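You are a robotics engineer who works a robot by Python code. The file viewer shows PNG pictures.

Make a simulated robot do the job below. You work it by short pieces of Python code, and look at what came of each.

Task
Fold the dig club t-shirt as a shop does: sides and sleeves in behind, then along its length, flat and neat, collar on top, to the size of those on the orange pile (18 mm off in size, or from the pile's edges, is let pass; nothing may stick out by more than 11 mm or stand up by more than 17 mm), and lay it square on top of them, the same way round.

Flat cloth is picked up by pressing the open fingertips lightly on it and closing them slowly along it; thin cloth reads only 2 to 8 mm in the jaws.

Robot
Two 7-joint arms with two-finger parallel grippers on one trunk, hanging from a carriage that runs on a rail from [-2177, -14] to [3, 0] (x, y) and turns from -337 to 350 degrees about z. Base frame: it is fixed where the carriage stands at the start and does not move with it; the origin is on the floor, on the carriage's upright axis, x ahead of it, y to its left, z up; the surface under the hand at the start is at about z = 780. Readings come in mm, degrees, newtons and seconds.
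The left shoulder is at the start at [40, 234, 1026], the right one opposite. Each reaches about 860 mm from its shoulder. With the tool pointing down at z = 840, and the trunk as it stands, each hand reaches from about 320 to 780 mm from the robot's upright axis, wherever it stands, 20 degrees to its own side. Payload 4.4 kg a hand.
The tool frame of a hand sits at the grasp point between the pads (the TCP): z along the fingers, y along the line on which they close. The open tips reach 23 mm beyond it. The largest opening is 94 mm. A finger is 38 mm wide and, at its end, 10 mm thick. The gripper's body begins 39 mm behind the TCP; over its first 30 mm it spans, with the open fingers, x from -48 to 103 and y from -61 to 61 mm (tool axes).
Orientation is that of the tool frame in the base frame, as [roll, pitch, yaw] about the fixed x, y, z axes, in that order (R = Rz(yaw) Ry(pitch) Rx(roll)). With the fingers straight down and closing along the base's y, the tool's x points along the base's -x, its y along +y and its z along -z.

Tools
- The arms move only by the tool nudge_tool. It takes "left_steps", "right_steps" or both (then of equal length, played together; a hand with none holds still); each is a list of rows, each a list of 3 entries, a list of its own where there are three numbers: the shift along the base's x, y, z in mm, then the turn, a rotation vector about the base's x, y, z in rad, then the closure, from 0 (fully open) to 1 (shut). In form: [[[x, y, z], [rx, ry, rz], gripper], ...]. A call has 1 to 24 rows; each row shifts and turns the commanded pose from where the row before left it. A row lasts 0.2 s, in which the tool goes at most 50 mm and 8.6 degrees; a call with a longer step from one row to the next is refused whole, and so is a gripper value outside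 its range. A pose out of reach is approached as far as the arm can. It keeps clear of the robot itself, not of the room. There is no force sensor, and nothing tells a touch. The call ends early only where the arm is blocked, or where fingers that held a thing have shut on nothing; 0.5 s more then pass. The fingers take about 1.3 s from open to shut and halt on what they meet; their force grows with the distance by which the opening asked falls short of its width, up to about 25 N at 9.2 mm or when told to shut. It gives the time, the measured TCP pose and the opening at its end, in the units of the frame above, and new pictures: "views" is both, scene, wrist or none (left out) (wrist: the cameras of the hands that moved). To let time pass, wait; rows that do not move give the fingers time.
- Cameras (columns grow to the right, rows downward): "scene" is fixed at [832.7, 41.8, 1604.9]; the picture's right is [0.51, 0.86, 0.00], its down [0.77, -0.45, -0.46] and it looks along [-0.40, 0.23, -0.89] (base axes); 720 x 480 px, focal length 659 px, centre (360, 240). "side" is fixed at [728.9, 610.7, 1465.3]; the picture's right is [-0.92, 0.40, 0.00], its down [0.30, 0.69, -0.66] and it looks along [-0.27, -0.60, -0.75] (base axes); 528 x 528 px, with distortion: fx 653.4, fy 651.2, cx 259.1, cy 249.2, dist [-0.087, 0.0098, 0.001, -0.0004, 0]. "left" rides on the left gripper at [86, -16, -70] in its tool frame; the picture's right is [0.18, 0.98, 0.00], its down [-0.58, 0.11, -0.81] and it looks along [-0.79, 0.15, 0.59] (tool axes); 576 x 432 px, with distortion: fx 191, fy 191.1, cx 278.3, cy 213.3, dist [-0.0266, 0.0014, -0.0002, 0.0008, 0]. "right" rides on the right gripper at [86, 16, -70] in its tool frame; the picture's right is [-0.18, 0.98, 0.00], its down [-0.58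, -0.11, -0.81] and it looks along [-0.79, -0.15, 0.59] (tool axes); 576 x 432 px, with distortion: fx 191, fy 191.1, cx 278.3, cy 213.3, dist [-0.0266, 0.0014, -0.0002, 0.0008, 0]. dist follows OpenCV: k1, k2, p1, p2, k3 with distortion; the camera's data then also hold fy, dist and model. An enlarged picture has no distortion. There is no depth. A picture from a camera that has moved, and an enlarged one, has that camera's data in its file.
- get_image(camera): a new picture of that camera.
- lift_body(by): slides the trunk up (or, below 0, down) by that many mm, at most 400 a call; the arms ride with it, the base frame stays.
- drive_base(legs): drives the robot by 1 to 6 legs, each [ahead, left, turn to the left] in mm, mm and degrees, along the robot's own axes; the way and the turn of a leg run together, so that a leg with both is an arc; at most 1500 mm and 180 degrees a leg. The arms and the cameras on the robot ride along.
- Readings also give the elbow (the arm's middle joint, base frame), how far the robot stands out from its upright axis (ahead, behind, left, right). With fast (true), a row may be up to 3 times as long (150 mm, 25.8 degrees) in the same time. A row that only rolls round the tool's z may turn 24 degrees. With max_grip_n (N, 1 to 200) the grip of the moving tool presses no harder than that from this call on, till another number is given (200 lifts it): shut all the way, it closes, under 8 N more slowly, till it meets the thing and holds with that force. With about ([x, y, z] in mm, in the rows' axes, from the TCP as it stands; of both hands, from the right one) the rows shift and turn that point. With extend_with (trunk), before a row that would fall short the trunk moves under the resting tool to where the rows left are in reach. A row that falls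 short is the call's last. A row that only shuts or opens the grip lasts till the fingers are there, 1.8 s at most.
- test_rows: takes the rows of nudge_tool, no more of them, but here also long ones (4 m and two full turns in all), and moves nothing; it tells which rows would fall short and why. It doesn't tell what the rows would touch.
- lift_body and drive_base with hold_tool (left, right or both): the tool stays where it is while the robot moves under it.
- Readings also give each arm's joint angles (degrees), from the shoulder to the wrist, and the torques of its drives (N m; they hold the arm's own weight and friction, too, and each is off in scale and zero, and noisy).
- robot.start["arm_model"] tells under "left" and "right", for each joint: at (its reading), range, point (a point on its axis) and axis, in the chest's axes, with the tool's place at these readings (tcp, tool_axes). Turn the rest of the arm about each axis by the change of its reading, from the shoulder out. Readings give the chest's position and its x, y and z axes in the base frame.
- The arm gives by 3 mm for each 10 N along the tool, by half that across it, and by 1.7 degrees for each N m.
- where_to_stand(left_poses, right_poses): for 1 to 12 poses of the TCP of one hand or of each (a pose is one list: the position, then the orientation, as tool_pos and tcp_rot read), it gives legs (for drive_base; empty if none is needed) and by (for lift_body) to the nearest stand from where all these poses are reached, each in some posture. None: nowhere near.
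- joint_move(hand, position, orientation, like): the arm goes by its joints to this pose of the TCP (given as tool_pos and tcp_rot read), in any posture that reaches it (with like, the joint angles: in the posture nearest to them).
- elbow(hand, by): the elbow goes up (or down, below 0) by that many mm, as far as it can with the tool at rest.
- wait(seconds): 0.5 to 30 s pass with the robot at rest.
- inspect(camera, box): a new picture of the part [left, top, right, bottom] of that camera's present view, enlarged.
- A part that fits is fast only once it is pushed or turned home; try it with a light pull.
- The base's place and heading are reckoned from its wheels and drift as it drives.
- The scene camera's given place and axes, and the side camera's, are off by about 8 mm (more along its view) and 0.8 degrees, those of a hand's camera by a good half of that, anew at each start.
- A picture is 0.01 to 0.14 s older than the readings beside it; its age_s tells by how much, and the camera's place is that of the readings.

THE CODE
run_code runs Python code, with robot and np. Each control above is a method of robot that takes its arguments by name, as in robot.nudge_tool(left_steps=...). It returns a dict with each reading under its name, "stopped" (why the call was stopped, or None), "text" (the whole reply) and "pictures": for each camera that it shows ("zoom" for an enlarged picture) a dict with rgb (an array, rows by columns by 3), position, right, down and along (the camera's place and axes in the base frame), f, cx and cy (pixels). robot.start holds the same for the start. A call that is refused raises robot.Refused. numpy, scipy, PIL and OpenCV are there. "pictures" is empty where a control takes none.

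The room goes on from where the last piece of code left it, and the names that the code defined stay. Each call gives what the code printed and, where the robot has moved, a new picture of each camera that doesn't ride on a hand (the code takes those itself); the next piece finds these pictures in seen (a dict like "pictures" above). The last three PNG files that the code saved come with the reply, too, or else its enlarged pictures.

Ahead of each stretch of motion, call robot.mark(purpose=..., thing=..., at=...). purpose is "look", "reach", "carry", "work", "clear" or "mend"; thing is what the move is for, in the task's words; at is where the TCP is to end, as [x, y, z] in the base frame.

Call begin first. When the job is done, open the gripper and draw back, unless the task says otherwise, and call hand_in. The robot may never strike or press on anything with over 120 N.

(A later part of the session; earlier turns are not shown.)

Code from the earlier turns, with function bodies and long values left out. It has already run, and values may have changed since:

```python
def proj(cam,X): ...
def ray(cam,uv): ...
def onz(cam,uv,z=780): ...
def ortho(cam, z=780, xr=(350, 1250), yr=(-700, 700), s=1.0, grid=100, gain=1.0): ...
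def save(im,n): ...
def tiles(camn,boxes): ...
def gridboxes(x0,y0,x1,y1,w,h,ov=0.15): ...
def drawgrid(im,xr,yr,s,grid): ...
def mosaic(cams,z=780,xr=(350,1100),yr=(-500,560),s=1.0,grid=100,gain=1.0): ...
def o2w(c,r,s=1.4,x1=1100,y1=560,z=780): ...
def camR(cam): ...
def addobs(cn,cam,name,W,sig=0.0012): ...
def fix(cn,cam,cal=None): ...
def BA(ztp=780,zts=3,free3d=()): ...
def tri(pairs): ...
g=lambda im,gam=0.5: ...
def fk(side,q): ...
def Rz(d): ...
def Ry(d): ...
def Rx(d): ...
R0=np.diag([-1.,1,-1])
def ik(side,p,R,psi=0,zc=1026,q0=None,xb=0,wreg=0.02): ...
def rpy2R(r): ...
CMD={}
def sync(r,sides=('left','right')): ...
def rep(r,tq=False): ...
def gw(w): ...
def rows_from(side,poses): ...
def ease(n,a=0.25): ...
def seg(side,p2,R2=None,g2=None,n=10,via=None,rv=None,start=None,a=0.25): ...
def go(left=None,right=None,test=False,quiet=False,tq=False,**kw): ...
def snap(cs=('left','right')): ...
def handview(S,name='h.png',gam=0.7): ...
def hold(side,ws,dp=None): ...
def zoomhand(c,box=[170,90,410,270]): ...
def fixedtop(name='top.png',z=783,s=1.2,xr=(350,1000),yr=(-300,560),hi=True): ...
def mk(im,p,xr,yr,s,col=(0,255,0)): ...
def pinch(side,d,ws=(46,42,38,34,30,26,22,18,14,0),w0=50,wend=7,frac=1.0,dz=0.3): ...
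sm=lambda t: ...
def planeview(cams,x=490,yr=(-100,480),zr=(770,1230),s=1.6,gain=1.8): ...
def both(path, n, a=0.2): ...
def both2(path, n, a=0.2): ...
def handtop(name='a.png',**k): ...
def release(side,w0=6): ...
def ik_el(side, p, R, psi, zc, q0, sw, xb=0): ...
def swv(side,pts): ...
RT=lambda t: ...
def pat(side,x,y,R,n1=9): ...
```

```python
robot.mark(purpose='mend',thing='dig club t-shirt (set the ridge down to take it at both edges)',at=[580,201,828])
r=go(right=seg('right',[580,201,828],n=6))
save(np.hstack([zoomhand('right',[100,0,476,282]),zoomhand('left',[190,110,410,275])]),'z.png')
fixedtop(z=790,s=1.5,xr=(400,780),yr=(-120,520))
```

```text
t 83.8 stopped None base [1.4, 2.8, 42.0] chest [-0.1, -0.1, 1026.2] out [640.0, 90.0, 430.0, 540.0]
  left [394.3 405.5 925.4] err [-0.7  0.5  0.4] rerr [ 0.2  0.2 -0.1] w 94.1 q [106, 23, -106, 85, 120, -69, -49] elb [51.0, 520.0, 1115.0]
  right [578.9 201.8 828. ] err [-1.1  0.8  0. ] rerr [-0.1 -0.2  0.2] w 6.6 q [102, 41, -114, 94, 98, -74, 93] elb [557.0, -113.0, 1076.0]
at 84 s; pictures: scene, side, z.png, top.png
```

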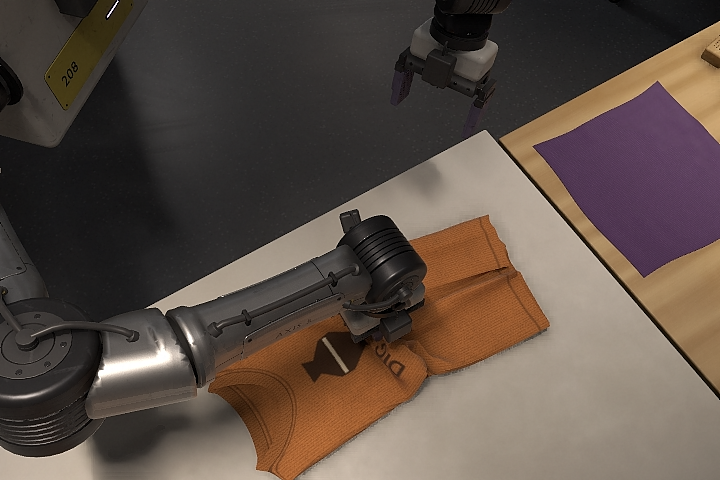

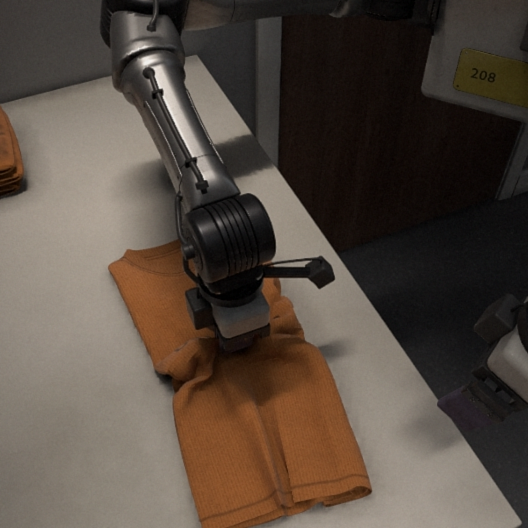

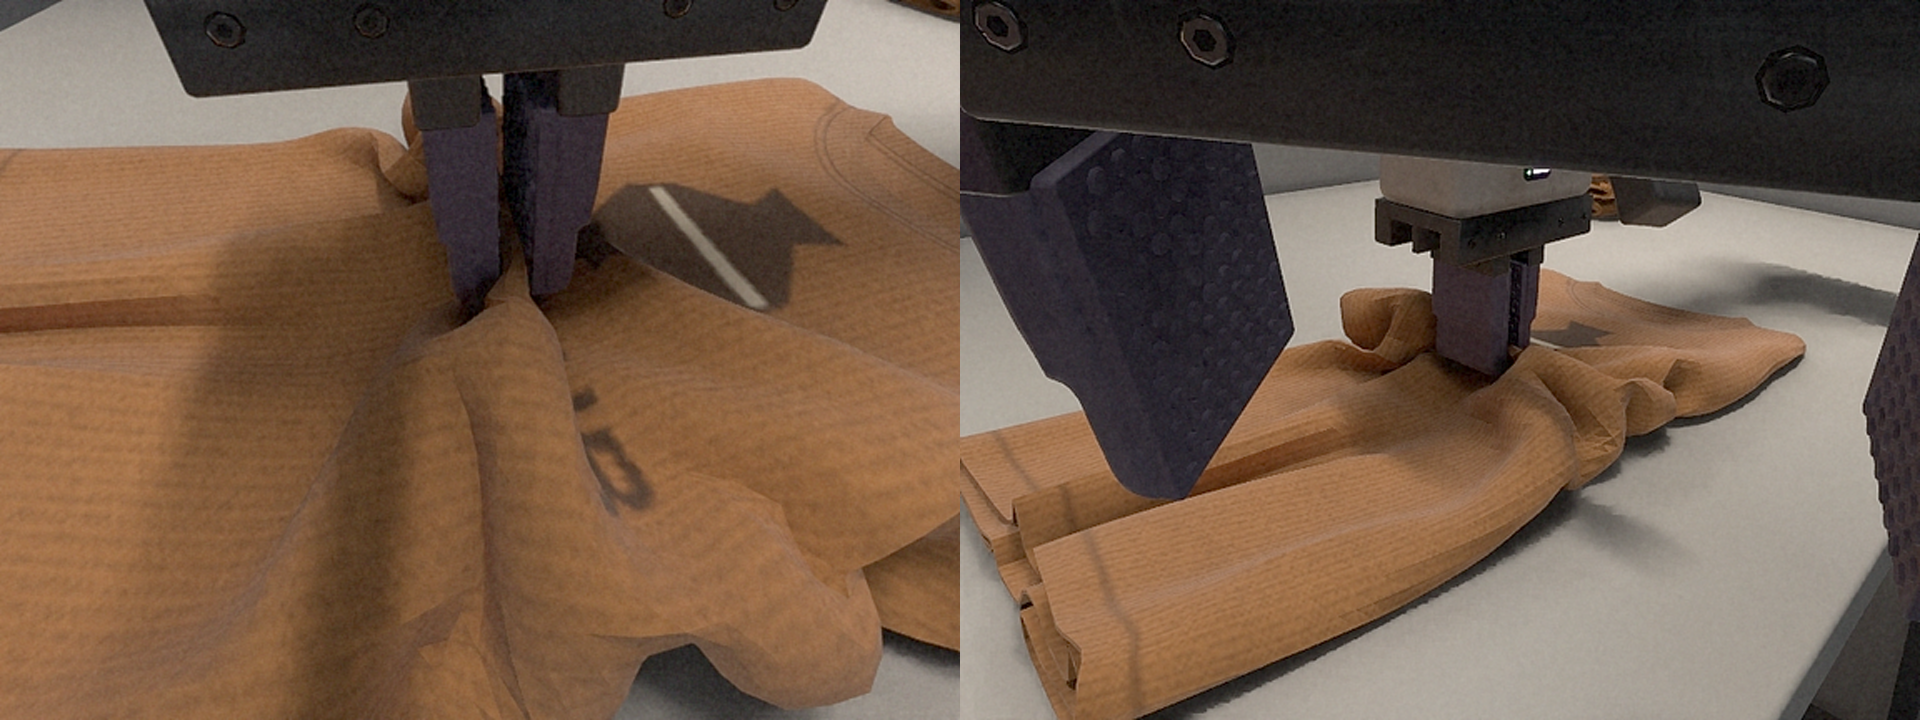

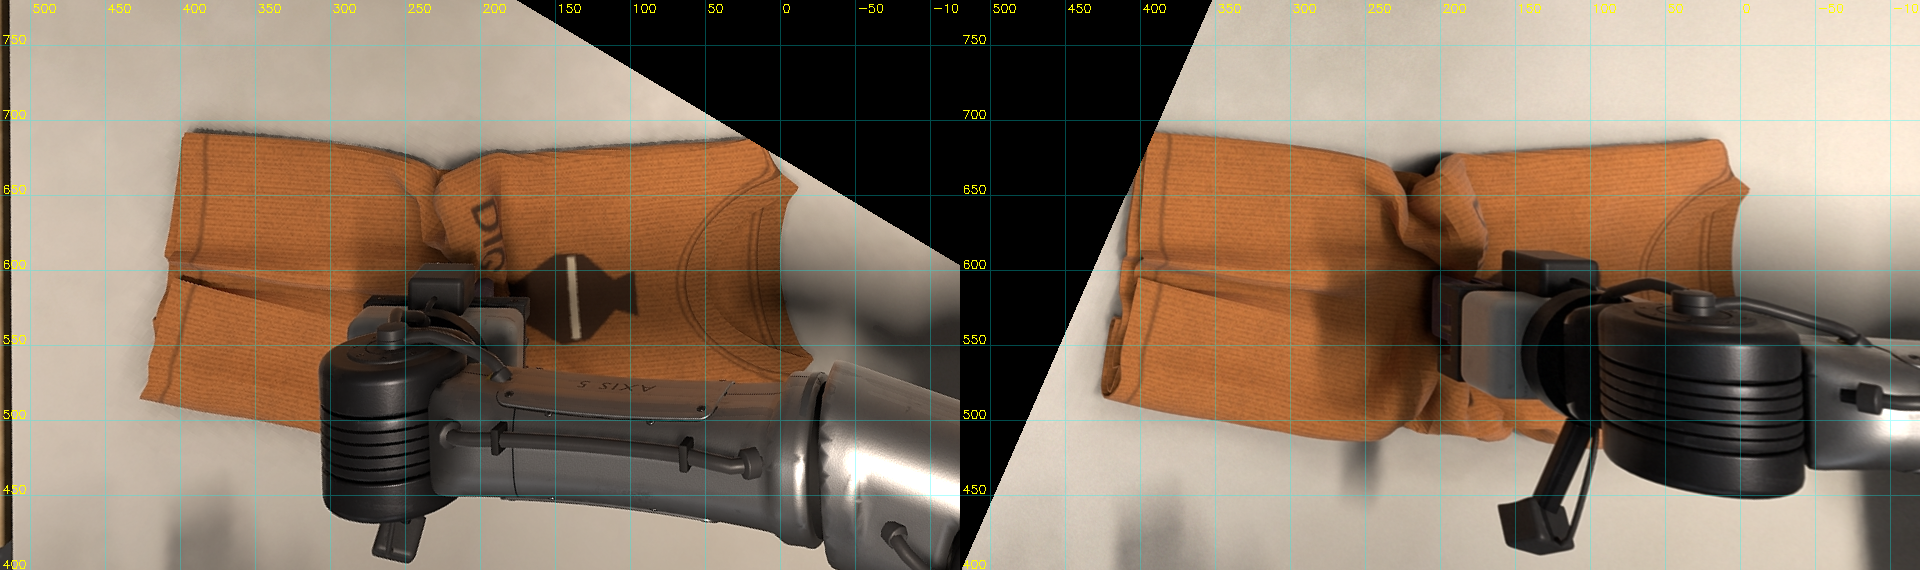

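```python
robot.mark(purpose='mend',thing='dig club t-shirt (draw the rumpled strip flat from both ends)',at=[592,57,806])
p,R=CMD['right']
A=[(p+[0,0,1],R,gw(18)),(p+[0,0,3],R,gw(30)),(p+[0,0,8],R,gw(36))]
r=go(right=A+seg('right',[578,201,905],g2=gw(60),n=5,start=A[-1]),quiet=True)
r=robot.drive_base(legs=[[0,0,-20]]); sync(r); rep(r)
fixedtop(z=790,s=1.5,xr=(400,780),yr=(-120,520))
```

```text
t 87.9 stopped None base [-1.7, -3.5, 21.7] chest [0.1, -0.4, 1025.4] out [640.0, 90.0, 430.0, 540.0]
  left [510.4 243.8 925.4] err [0. 0. 0.] rerr [0. 0. 0.] w 94.1 q [106, 23, -106, 85, 120, -69, -49] elb [227.0, 470.0, 1114.0]
  right [611.7 -10.7 905. ] err [0. 0. 0.] rerr [0. 0. 0.] w 60.3 q [109, 41, -112, 94, 104, -80, 92] elb [475.0, -304.0, 1115.0]
at 88 s; pictures: scene, side, top.png
```

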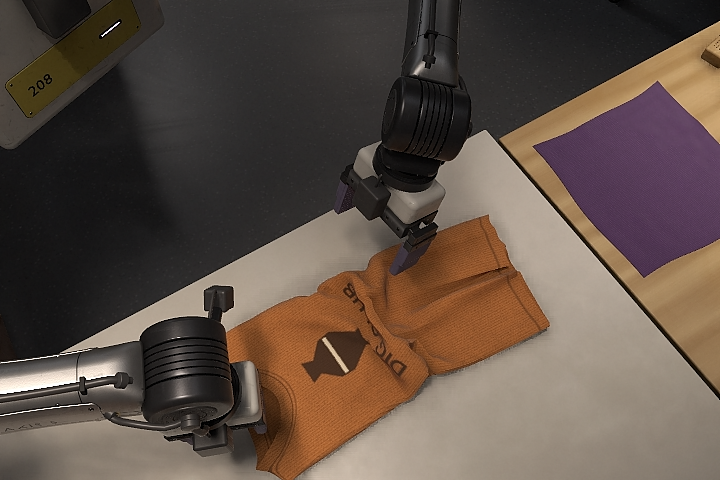

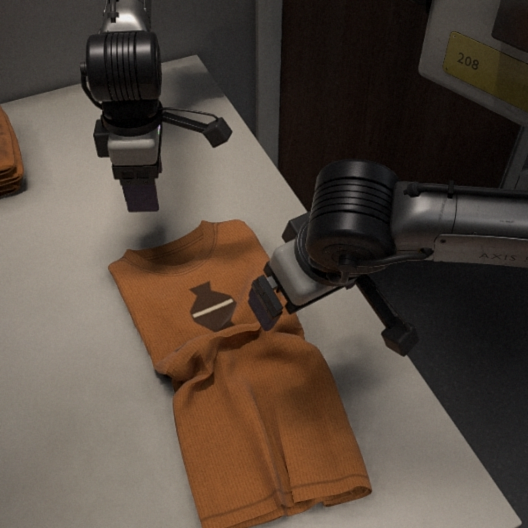

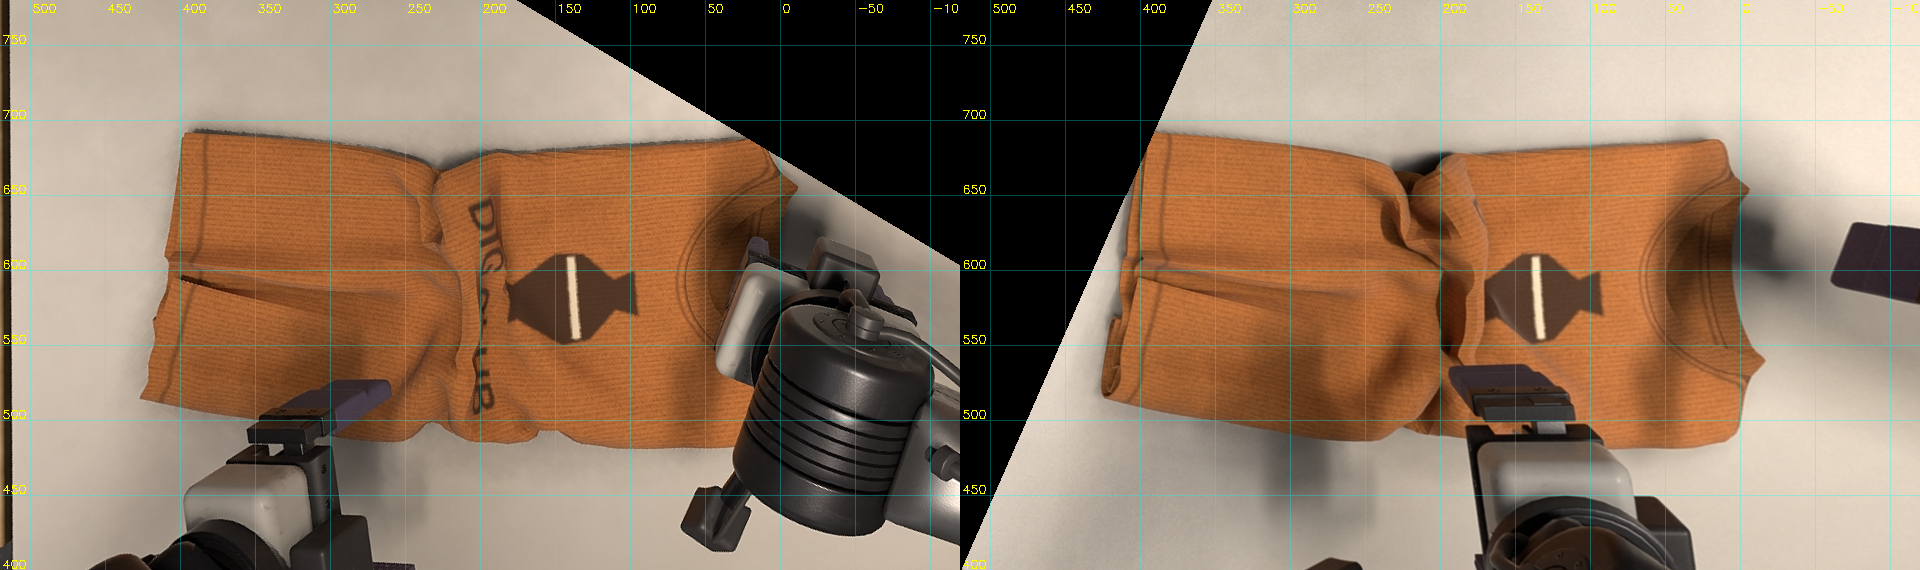

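```python
A=seg('left',[597,383,830],Rz(-99.5)@R0,gw(62),n=16,via=[590,370,900]); B=seg('right',[591,57,830],Rz(95)@R0,0.,n=16,via=[595,50,890],a=0.1)
L=A+seg('left',[597,383,805],n=4,start=A[-1]); Rr=B+seg('right',[591,57,805],n=4,start=B[-1])
go(L,Rr,test=True)
r=go(L,Rr,tq=True)
save(np.hstack([zoomhand('left',[100,20,460,290]),zoomhand('right',[100,20,460,290])]),'z.png')
```

```text
max step [(np.float64(20.1), np.float64(2.0)), (np.float64(8.3), np.float64(7.8))]
every row is in reach
t 92.2 stopped None base [-1.8, -3.5, 21.7] chest [0.4, 0.2, 1025.5] out [750.0, 90.0, 360.0, 490.0]
  left [597.7 383.5 807.2] err [0.7 0.5 2.2] rerr [0.2 0.1 0.1] w 61.0 q [94, 11, -114, 47, 109, -76, -89] elb [279.0, 414.0, 1038.0]
    tq [25.4, 0.34, 5.54, -2.52, -0.12, 0.15, 0.06]
  right [591.4  58.2 807.5] err [0.4 1.2 2.5] rerr [ 0.1  0.  -0.1] w 93.9 q [95, 33, -107, 91, 95, -76, -17] elb [497.0, -246.0, 1047.0]
    tq [19.76, 0.33, 7.27, -0.77, -0.55, 0.28, -0.17]
at 92 s; pictures: scene, side, z.png
```

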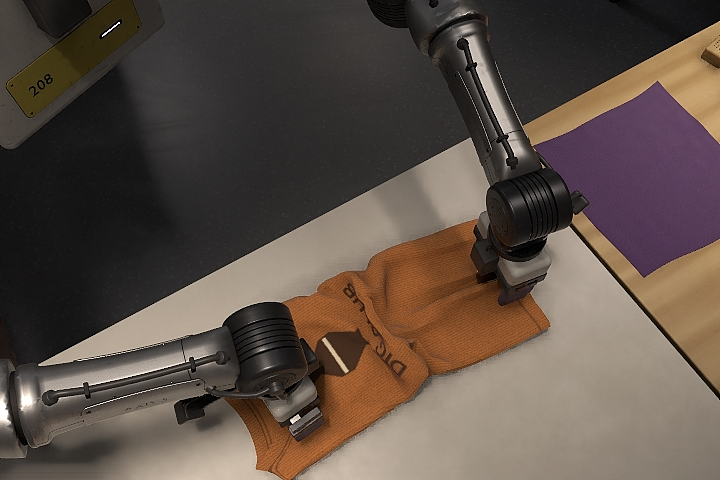

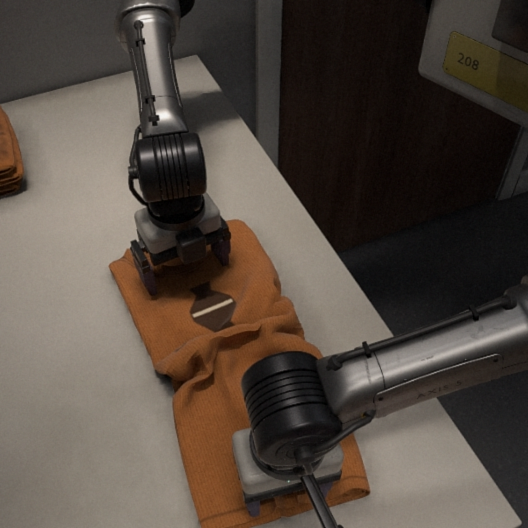

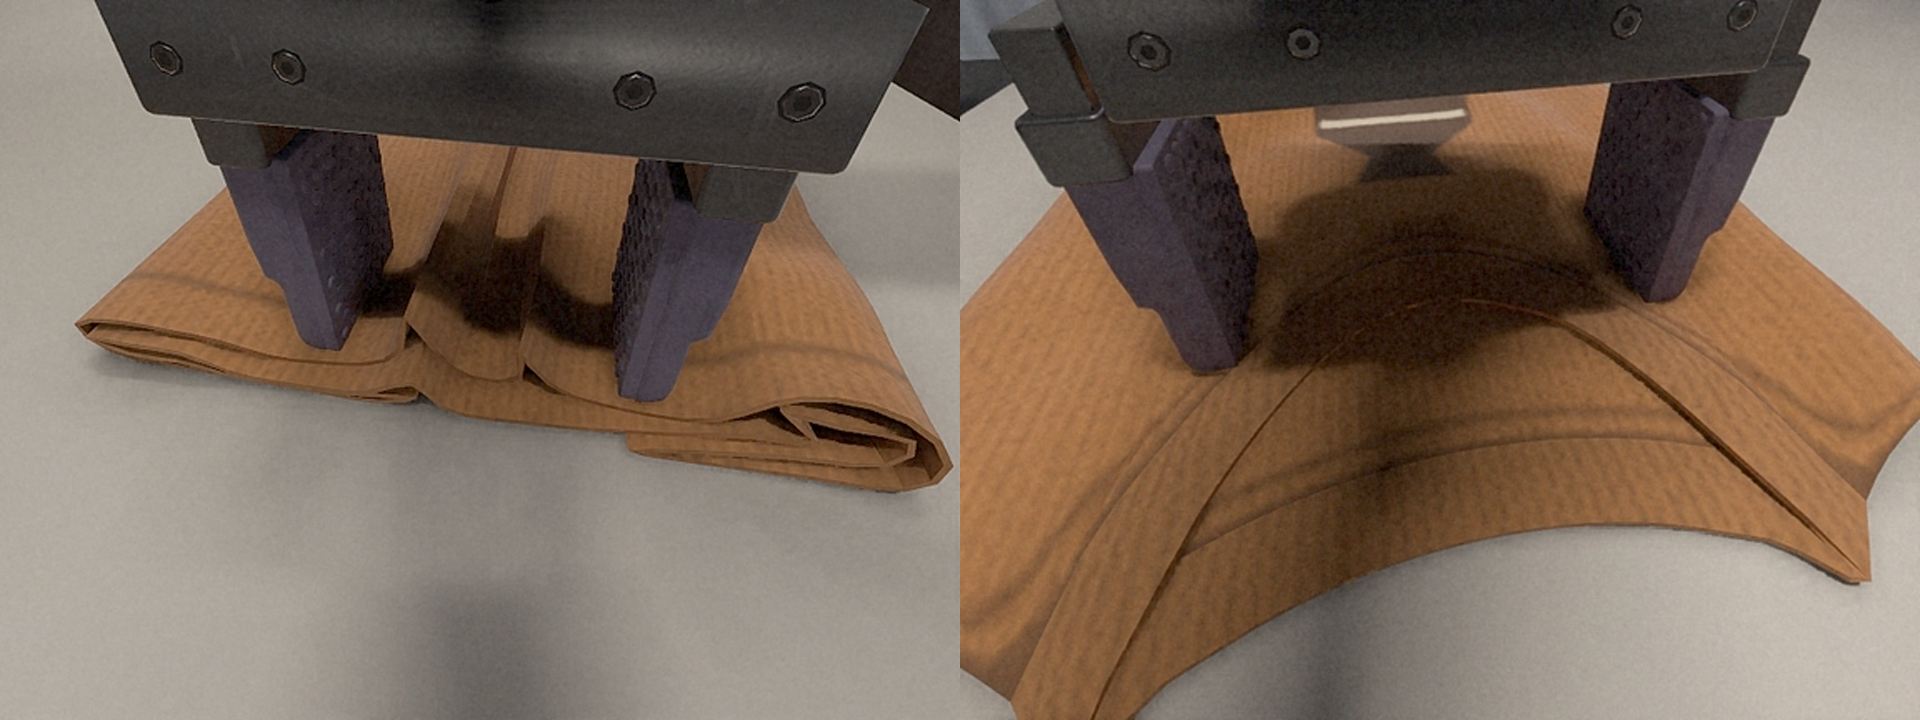

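```python
L=seg('left',[585,411,805],Rz(-91.3)@R0,n=12); Rr=seg('right',[579.5,17,805],Rz(88.7)@R0,n=12)
ws=[61,61,65,65,69,69,73,73,77,77,82,82]
L=[(p,R,gw(w+1)) for (p,R,_),w in zip(L,ws)]
r=go(L,Rr,tq=True)
save(np.hstack([zoomhand('left',[80,20,480,320]),zoomhand('right',[100,20,460,290])]),'z.png')
fixedtop(z=790,s=1.5,xr=(400,780),yr=(-120,520))
```

```text
t 95.1 stopped None base [-1.7, -3.5, 21.7] chest [0.7, 0.3, 1025.3] out [760.0, 90.0, 390.0, 530.0]
  left [586.7 410.9 807.6] err [ 1.7 -0.1  2.6] rerr [-0.  -0.  -0.3] w 82.6 q [94, 15, -114, 49, 108, -76, -82] elb [267.0, 434.0, 1039.0]
    tq [25.99, 0.59, 5.06, -3.22, -0.18, -0.03, 0.02]
  right [580.3  18.8 807.5] err [0.8 1.8 2.5] rerr [ 0.3 -0.1 -0.2] w 93.9 q [97, 39, -109, 98, 93, -75, -9] elb [490.0, -286.0, 1052.0]
    tq [18.47, 0.9, 6.7, -0.54, -0.27, -0.14, -0.21]
at 95 s; pictures: scene, side, z.png, top.png
```

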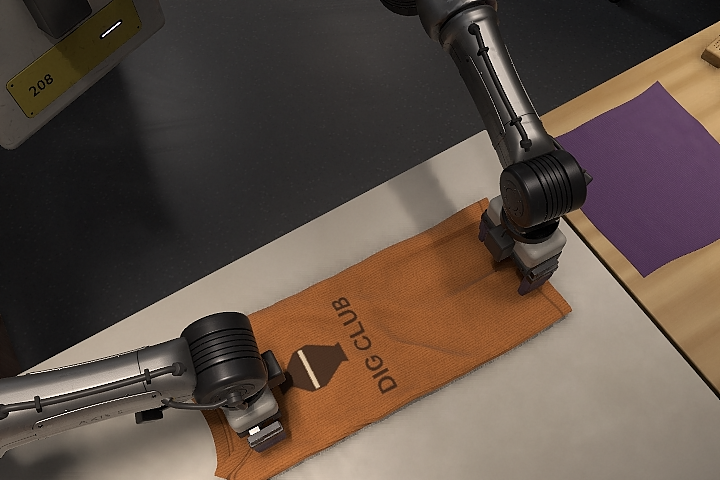

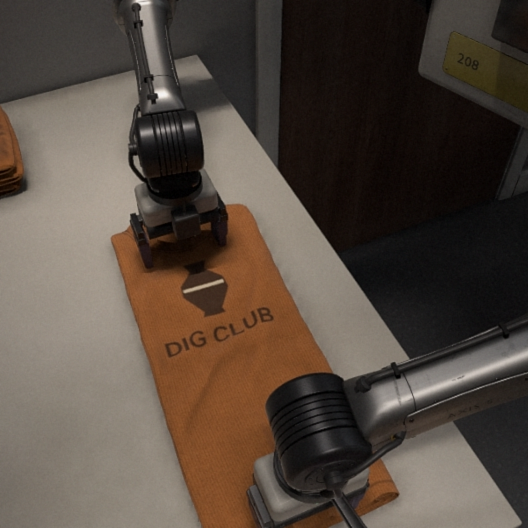

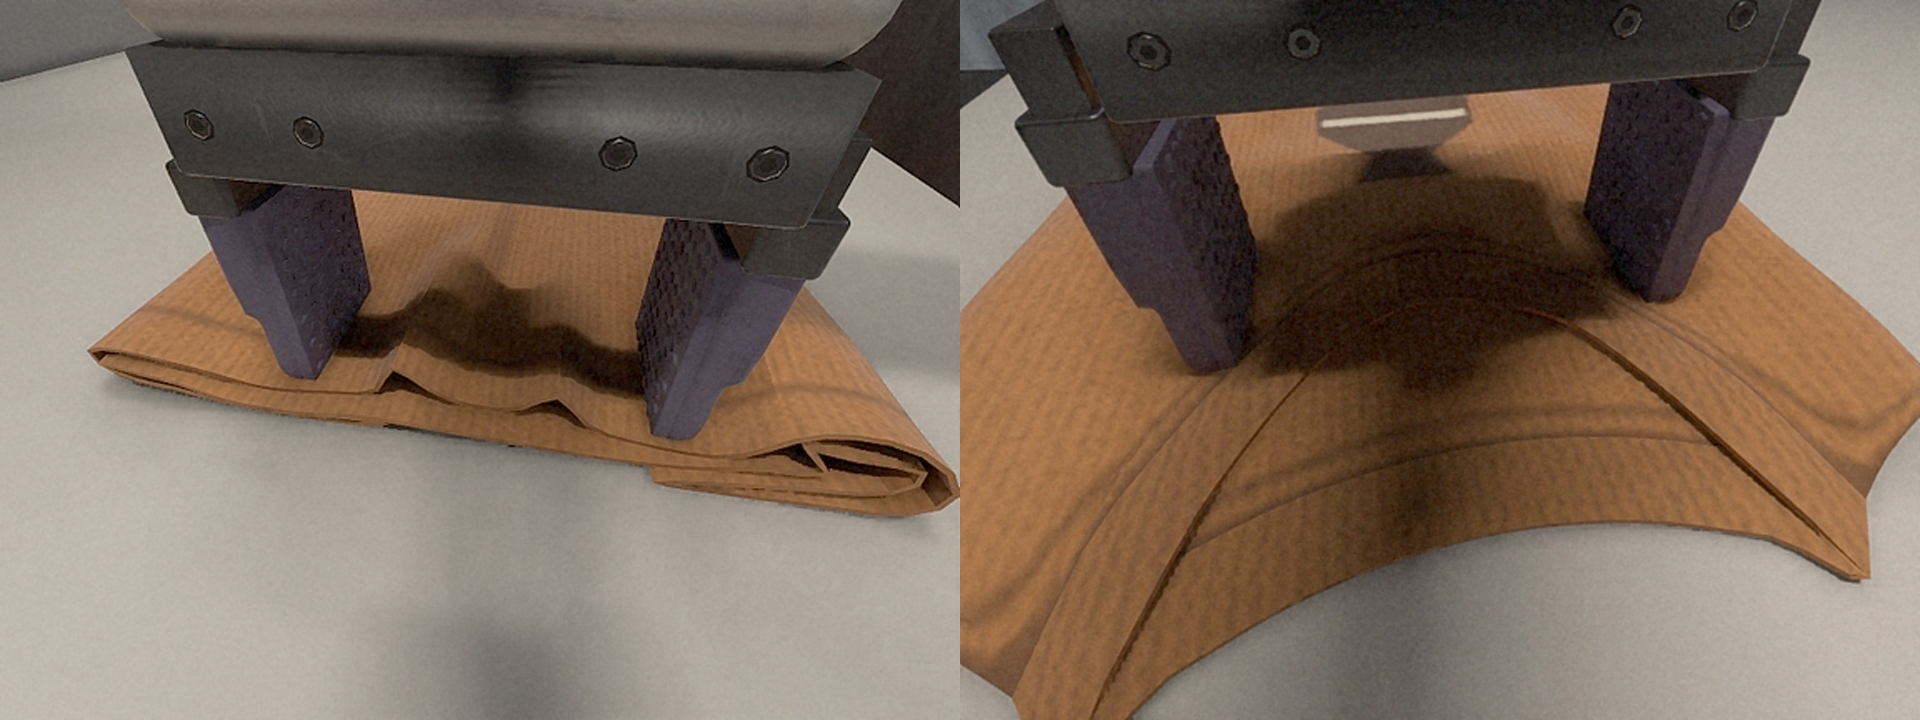

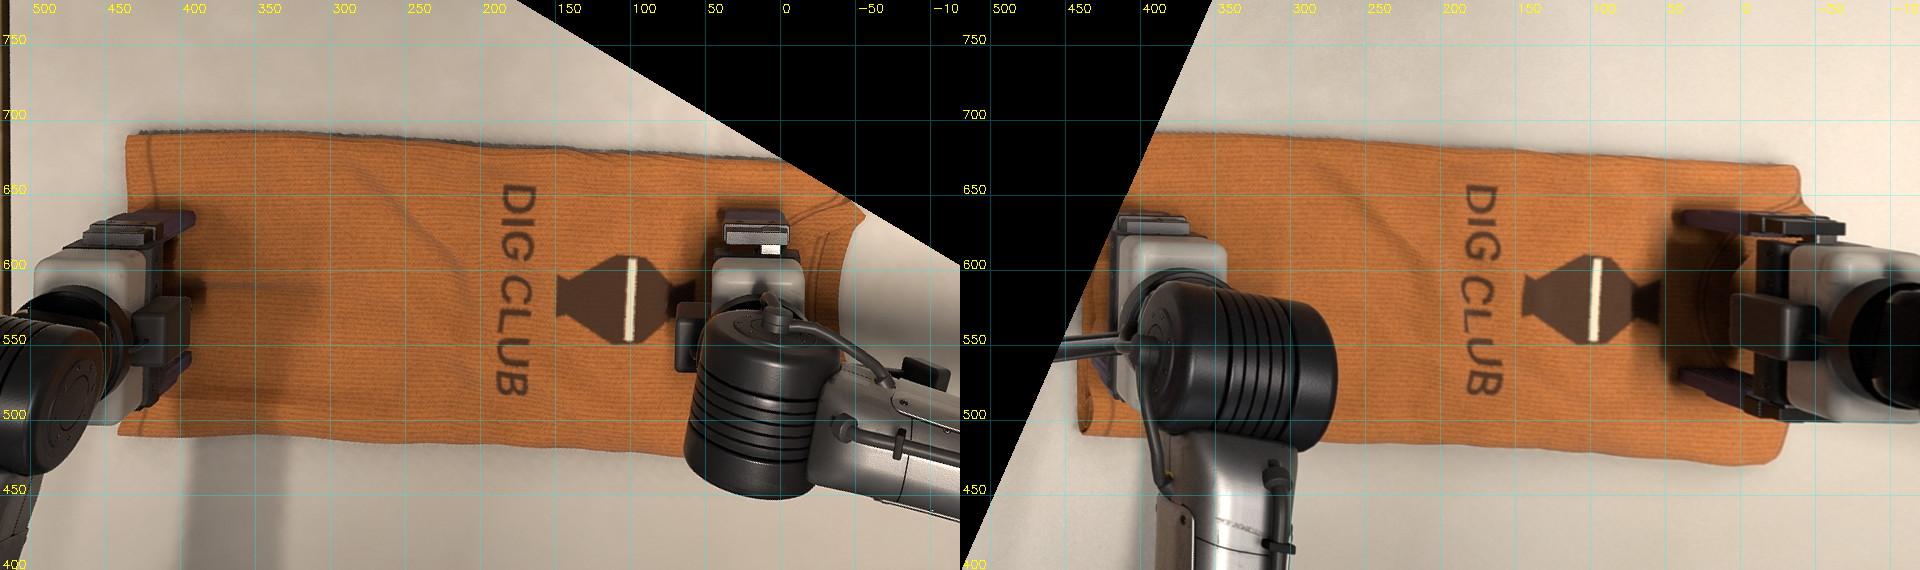

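```python
L=[(CMD['left'][0]+[0,1.5*(i+1),0],CMD['left'][1],gw(w)) for i,w in enumerate((88,88,88))]
r=go(L,quiet=True)
robot.mark(purpose='reach',thing='dig club t-shirt (both edges at the middle of its length)',at=[666,200,806])
RL=Rz(-2)@Ry(-6)@R0; RR_=Rz(178)@R0
A=seg('left',[575,410,850],n=3); B=seg('right',[585,22,850],n=3)
L=A+seg('left',[501,205,835],RL,gw(56),n=15,start=A[-1],via=[520,320,880],a=0.15)
Rr=B+seg('right',[666,199,835],RR_,gw(56),n=15,start=B[-1],via=[660,80,880],a=0.15)
go(L,Rr,test=True)
r=go(L,Rr)
S=snap(); handview(S)
fixedtop(z=790,s=1.5,xr=(400,780),yr=(-120,520))
```

```text
max step [(np.float64(17.9), np.float64(6.7)), (np.float64(17.6), np.float64(6.7))]
every row is in reach
t 100.6 stopped None base [-1.7, -3.5, 21.7] chest [0.0, -0.2, 1025.4] out [790.0, 90.0, 350.0, 310.0]
  left [501.3 204.5 835.3] err [ 0.3 -0.5  0.3] rerr [ 0. -0. -0.] w 55.5 q [110, 10, -124, 91, 107, -58, 48] elb [266.0, 401.0, 1140.0]
  right [665.6 199.4 835.1] err [-0.4  0.4  0.1] rerr [-0.1 -0.1  0.3] w 57.0 q [91, 5, -100, 43, 98, -84, -119] elb [473.0, -63.0, 1026.0]
at 101 s; pictures: scene, side, h.png, top.png
```

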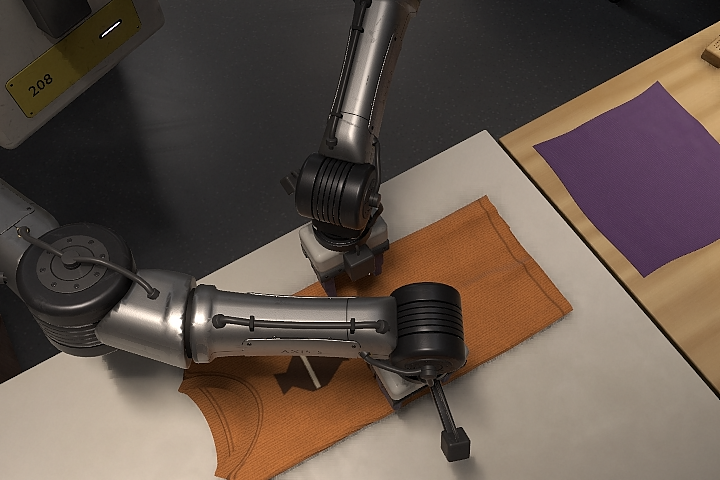

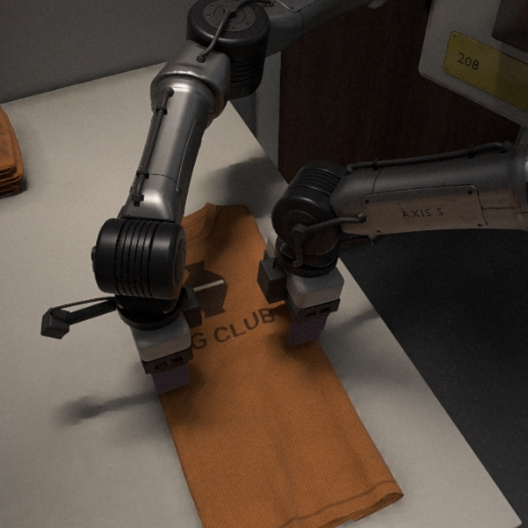

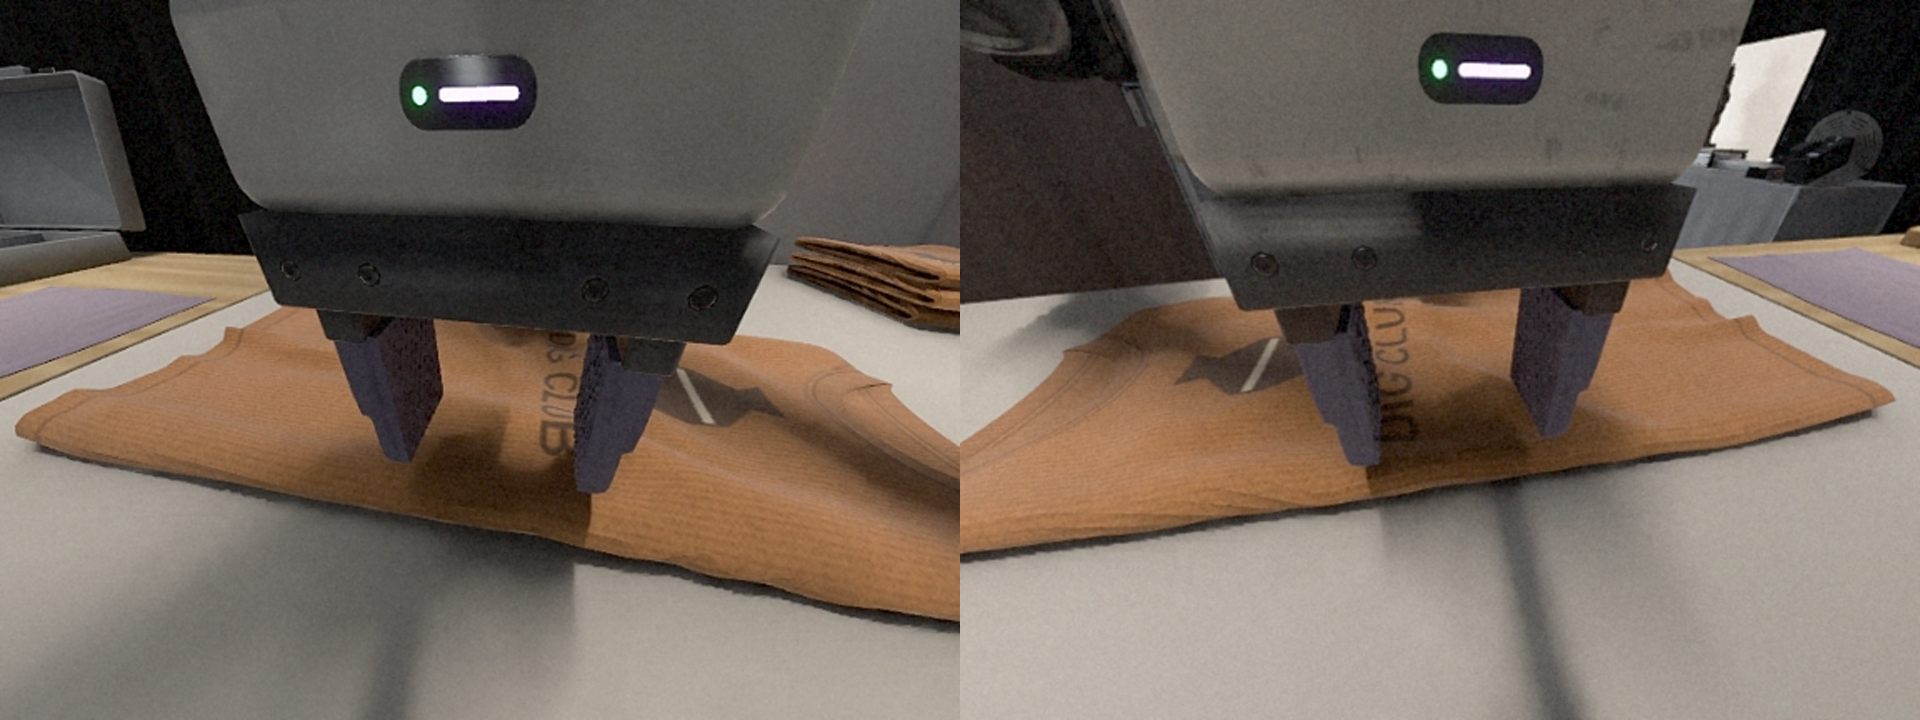

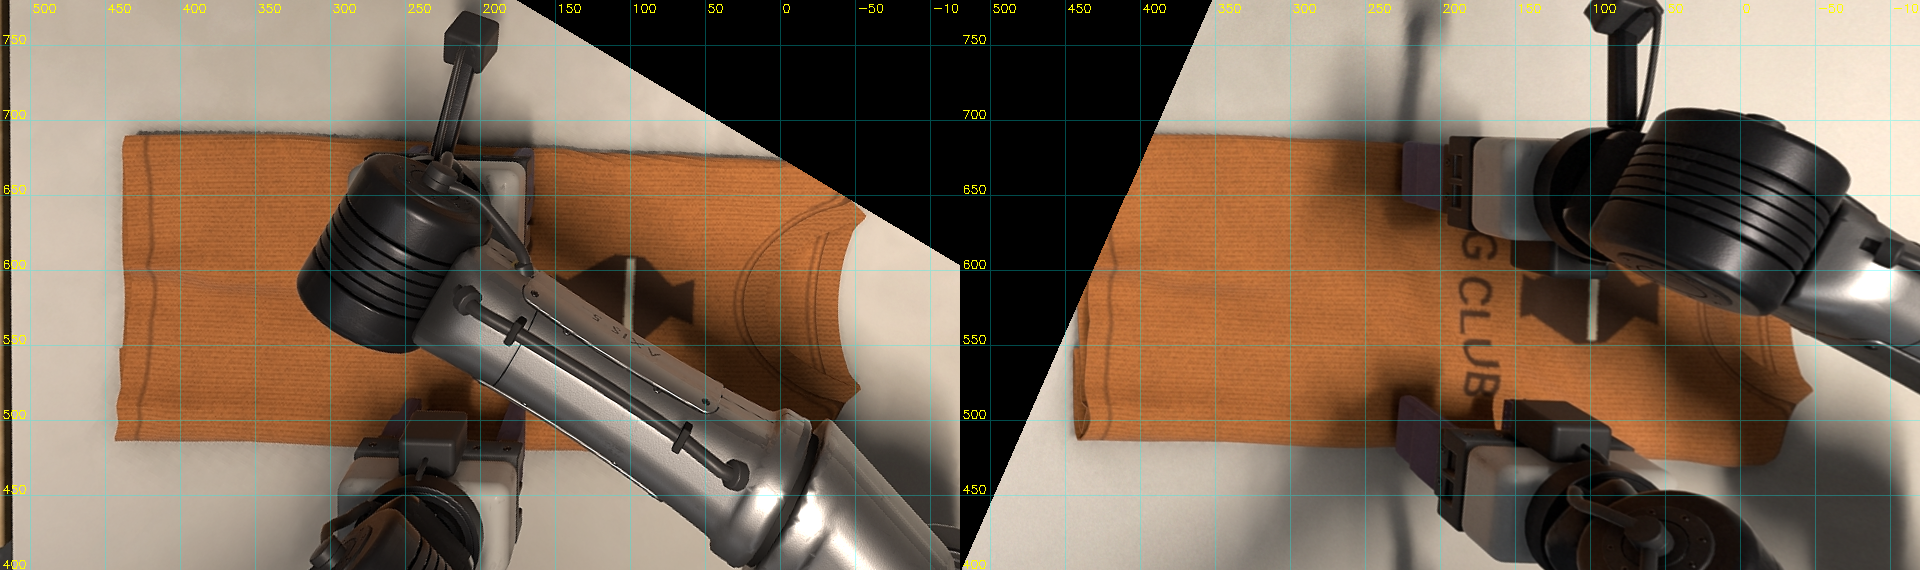

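```python
L=seg('left',[499.5,206.5,805.8],n=5); Rr=seg('right',[665,199.5,804],n=5)
r=go(L,Rr,tq=True)
save(np.hstack([zoomhand('left',[130,40,430,265]),zoomhand('right',[130,40,430,265])]),'z.png')
```

```text
t 102.3 stopped None base [-1.7, -3.5, 21.7] chest [0.5, 0.2, 1025.4] out [790.0, 90.0, 350.0, 310.0]
  left [499.9 206.8 807.1] err [0.4 0.3 1.3] rerr [ 0. -0. -0.] w 55.5 q [108, 9, -126, 91, 105, -55, 49] elb [271.0, 400.0, 1127.0]
    tq [23.13, 0.91, 6.63, -3.09, -0.06, 0.06, -0.01]
  right [665.6 200.5 807.2] err [0.6 1.  3.2] rerr [-0.  -0.1  0.2] w 55.7 q [88, 4, -100, 42, 96, -82, -119] elb [471.0, -60.0, 1009.0]
    tq [23.83, 1.22, 4.56, -0.14, -0.24, 0.25, -0.11]
at 102 s; pictures: scene, side, z.png
```

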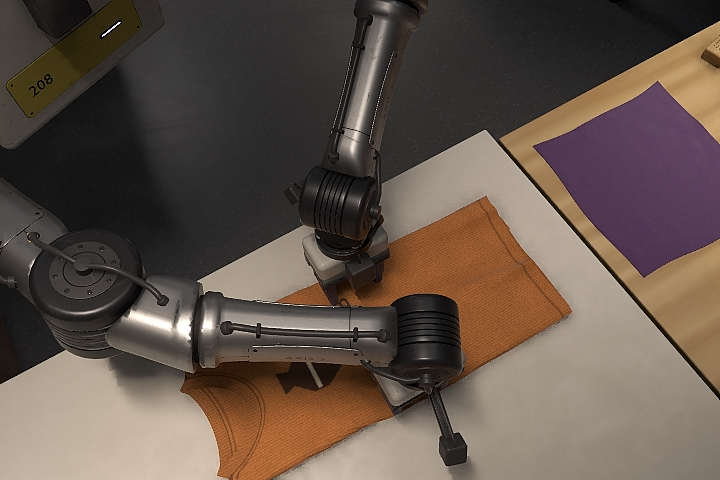

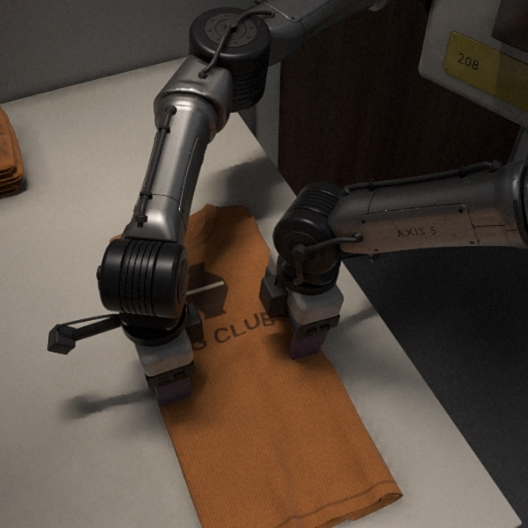

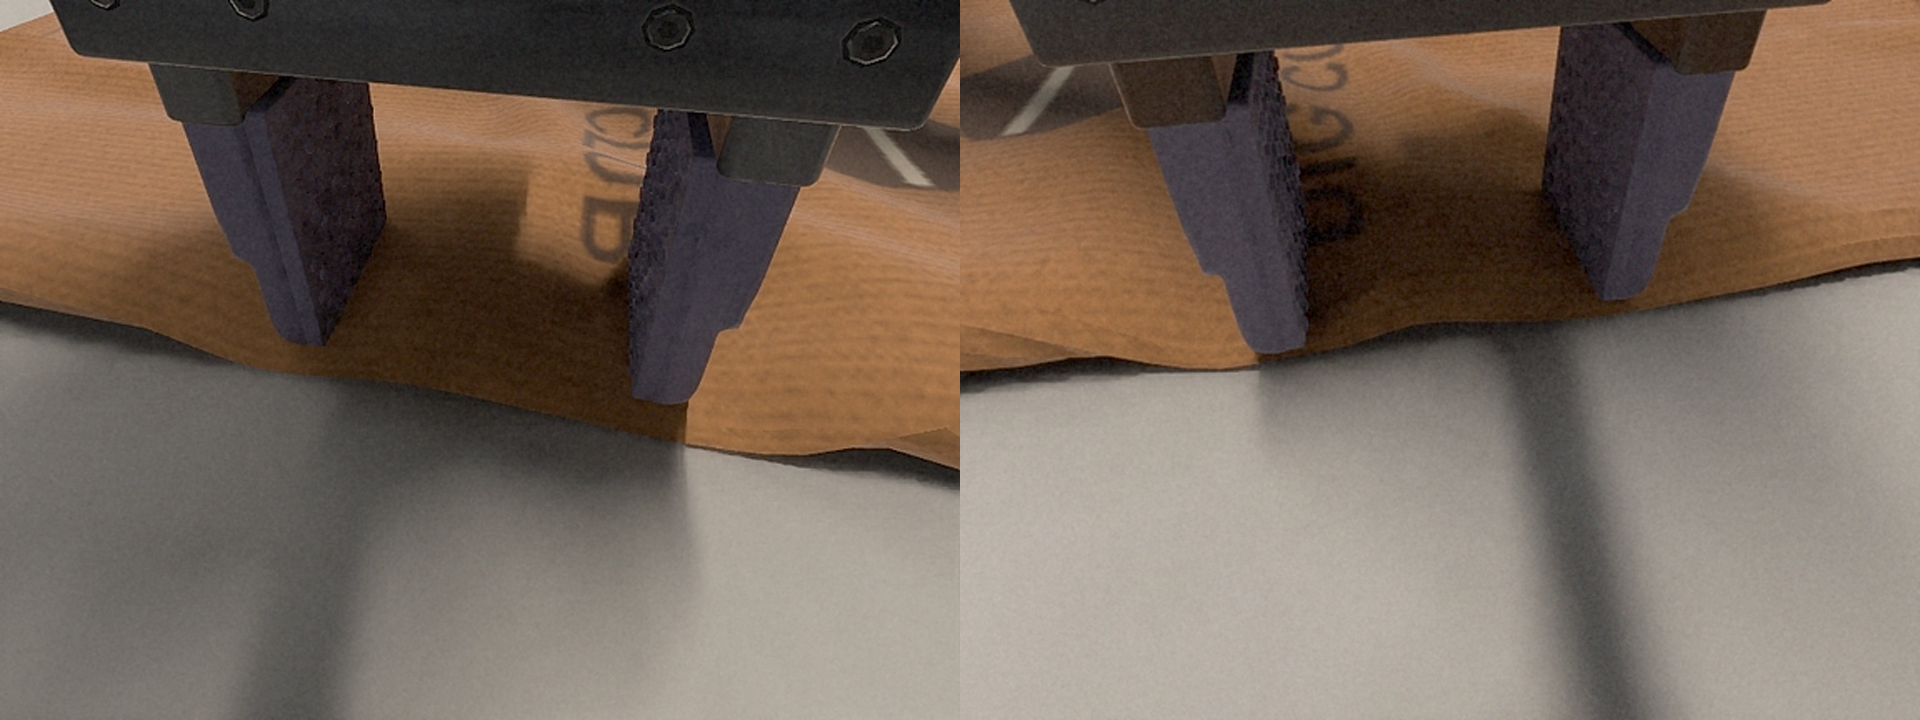

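```python
r=go(seg('left',[501,206.5,803.6],Rz(-2)@Ry(-1.5)@R0,n=3),tq=True)
ws=[50,44,38,32,26]
r=go(hold('left',ws),hold('right',ws),tq=True)
save(np.hstack([zoomhand('left',[130,40,430,265]),zoomhand('right',[130,40,430,265])]),'z.png')
```

```text
t 103.3 stopped None base [-1.7, -3.5, 21.7] chest [0.7, 0.3, 1025.4] out [790.0, 90.0, 340.0, 310.0]
  left [502.2 207.1 806.5] err [1.2 0.6 2.9] rerr [-0.  -0.2 -0. ] w 55.5 q [107, 9, -124, 88, 110, -60, 45] elb [276.0, 396.0, 1118.0]
    tq [21.93, 0.39, 5.15, -2.27, 0.04, 0.03, 0.02]
  right [665.7 200.6 807.2] err [0.7 1.1 3.2] rerr [-0.  -0.1  0.2] w 55.8 q [88, 4, -100, 42, 96, -82, -119] elb [471.0, -60.0, 1009.0]
    tq [23.99, 1.23, 4.45, -0.91, -0.21, 0.2, -0.26]
t 106.0 stopped None base [-1.7, -3.5, 21.7] chest [0.8, 0.3, 1025.4] out [800.0, 90.0, 340.0, 310.0]
  left [502.7 206.5 806.7] err [1.7 0.  3.1] rerr [ 0.1 -0.1 -0.2] w 26.2 q [107, 9, -124, 87, 110, -60, 45] elb [276.0, 395.0, 1117.0]
    tq [21.58, 0.73, 6.03, -2.1, 0.04, -0.01, -0.03]
  right [666.2 200.9 807.4] err [1.2 1.4 3.4] rerr [ 0.1 -0.1  0.2] w 26.4 q [88, 4, -100, 42, 96, -82, -119] elb [471.0, -60.0, 1009.0]
    tq [24.05, 0.86, 4.69, -0.56, -0.2, 0.19, -0.2]
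at 106 s; pictures: scene, side, z.png
```

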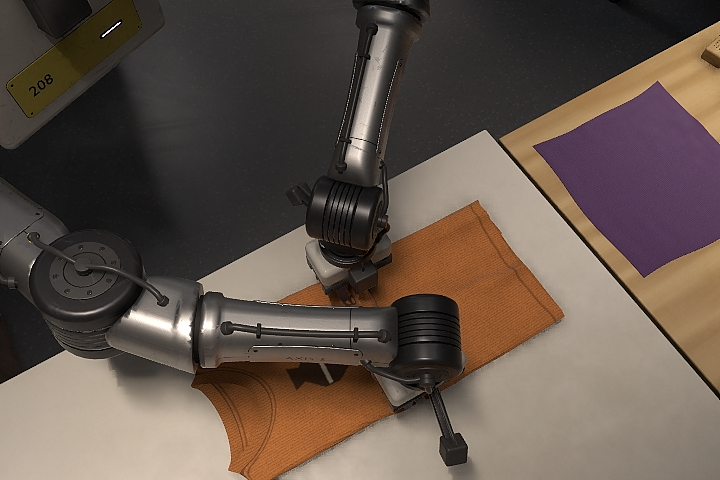

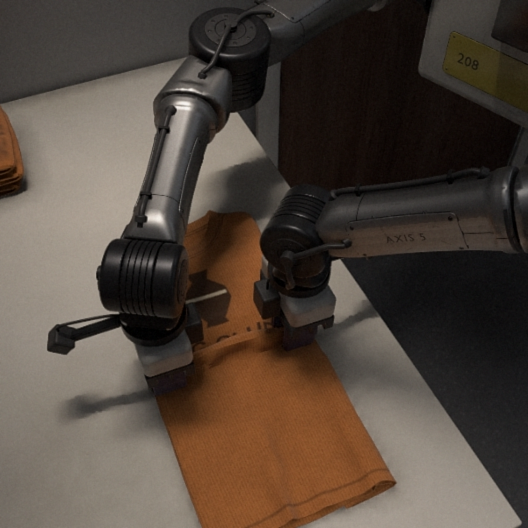

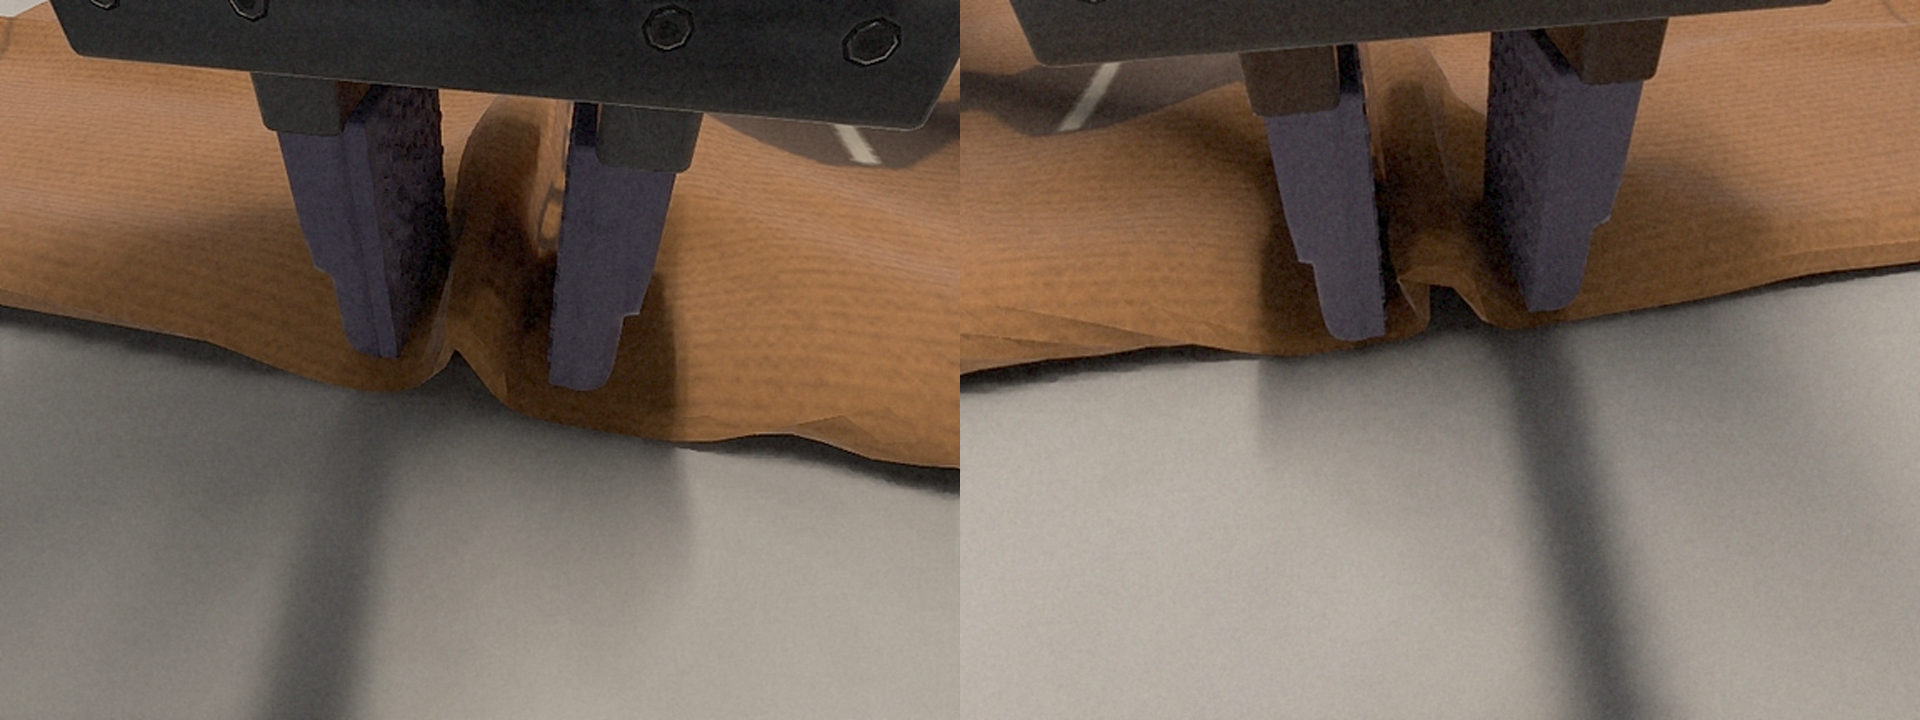

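```python
ws=[20,0]
r=go(hold('left',ws),hold('right',ws),tq=True)
save(np.hstack([zoomhand('left',[170,70,390,235]),zoomhand('right',[170,70,390,235])]),'z.png')
N=20; L=[];Rr=[]
pl,pr=CMD['left'][0].copy(),CMD['right'][0].copy(); print(pl,pr)
RLc,RRc=CMD['left'][1],CMD['right'][1]
for s in ease(N,0.2):
    d=np.array([0,-205*s**1.15,250*s]); w=min(1,s*4)
    L.append((pl+d+np.array([0.5,0,3.2])*w,RLc,1.)); Rr.append((pr+d+np.array([2.5,0,3.2])*w,RRc,1.))
go(L,Rr,test=True)
```

```text
t 107.4 stopped None base [-1.7, -3.5, 21.7] chest [0.9, 0.5, 1025.4] out [800.0, 90.0, 340.0, 310.0]
  left [502.8 207.5 807.2] err [1.8 1.  3.6] rerr [ 0.1 -0.2 -0.2] w 7.8 q [107, 9, -124, 87, 109, -60, 45] elb [276.0, 396.0, 1117.0]
    tq [21.52, 0.78, 5.91, -1.98, 0.11, -0.05, -0.08]
  right [665.9 201.4 807.7] err [0.9 1.9 3.7] rerr [ 0.2 -0.   0.2] w 7.7 q [88, 4, -100, 42, 96, -82, -119] elb [472.0, -60.0, 1009.0]
    tq [23.61, 0.62, 4.39, -1.2, -0.36, 0.01, -0.21]
[501.  206.5 803.6] [665.  199.5 804. ]
max step [(np.float64(19.9), np.float64(0.0)), (np.float64(19.9), np.float64(0.0))]
every row is in reach
at 107 s; pictures: scene, side, z.png
```

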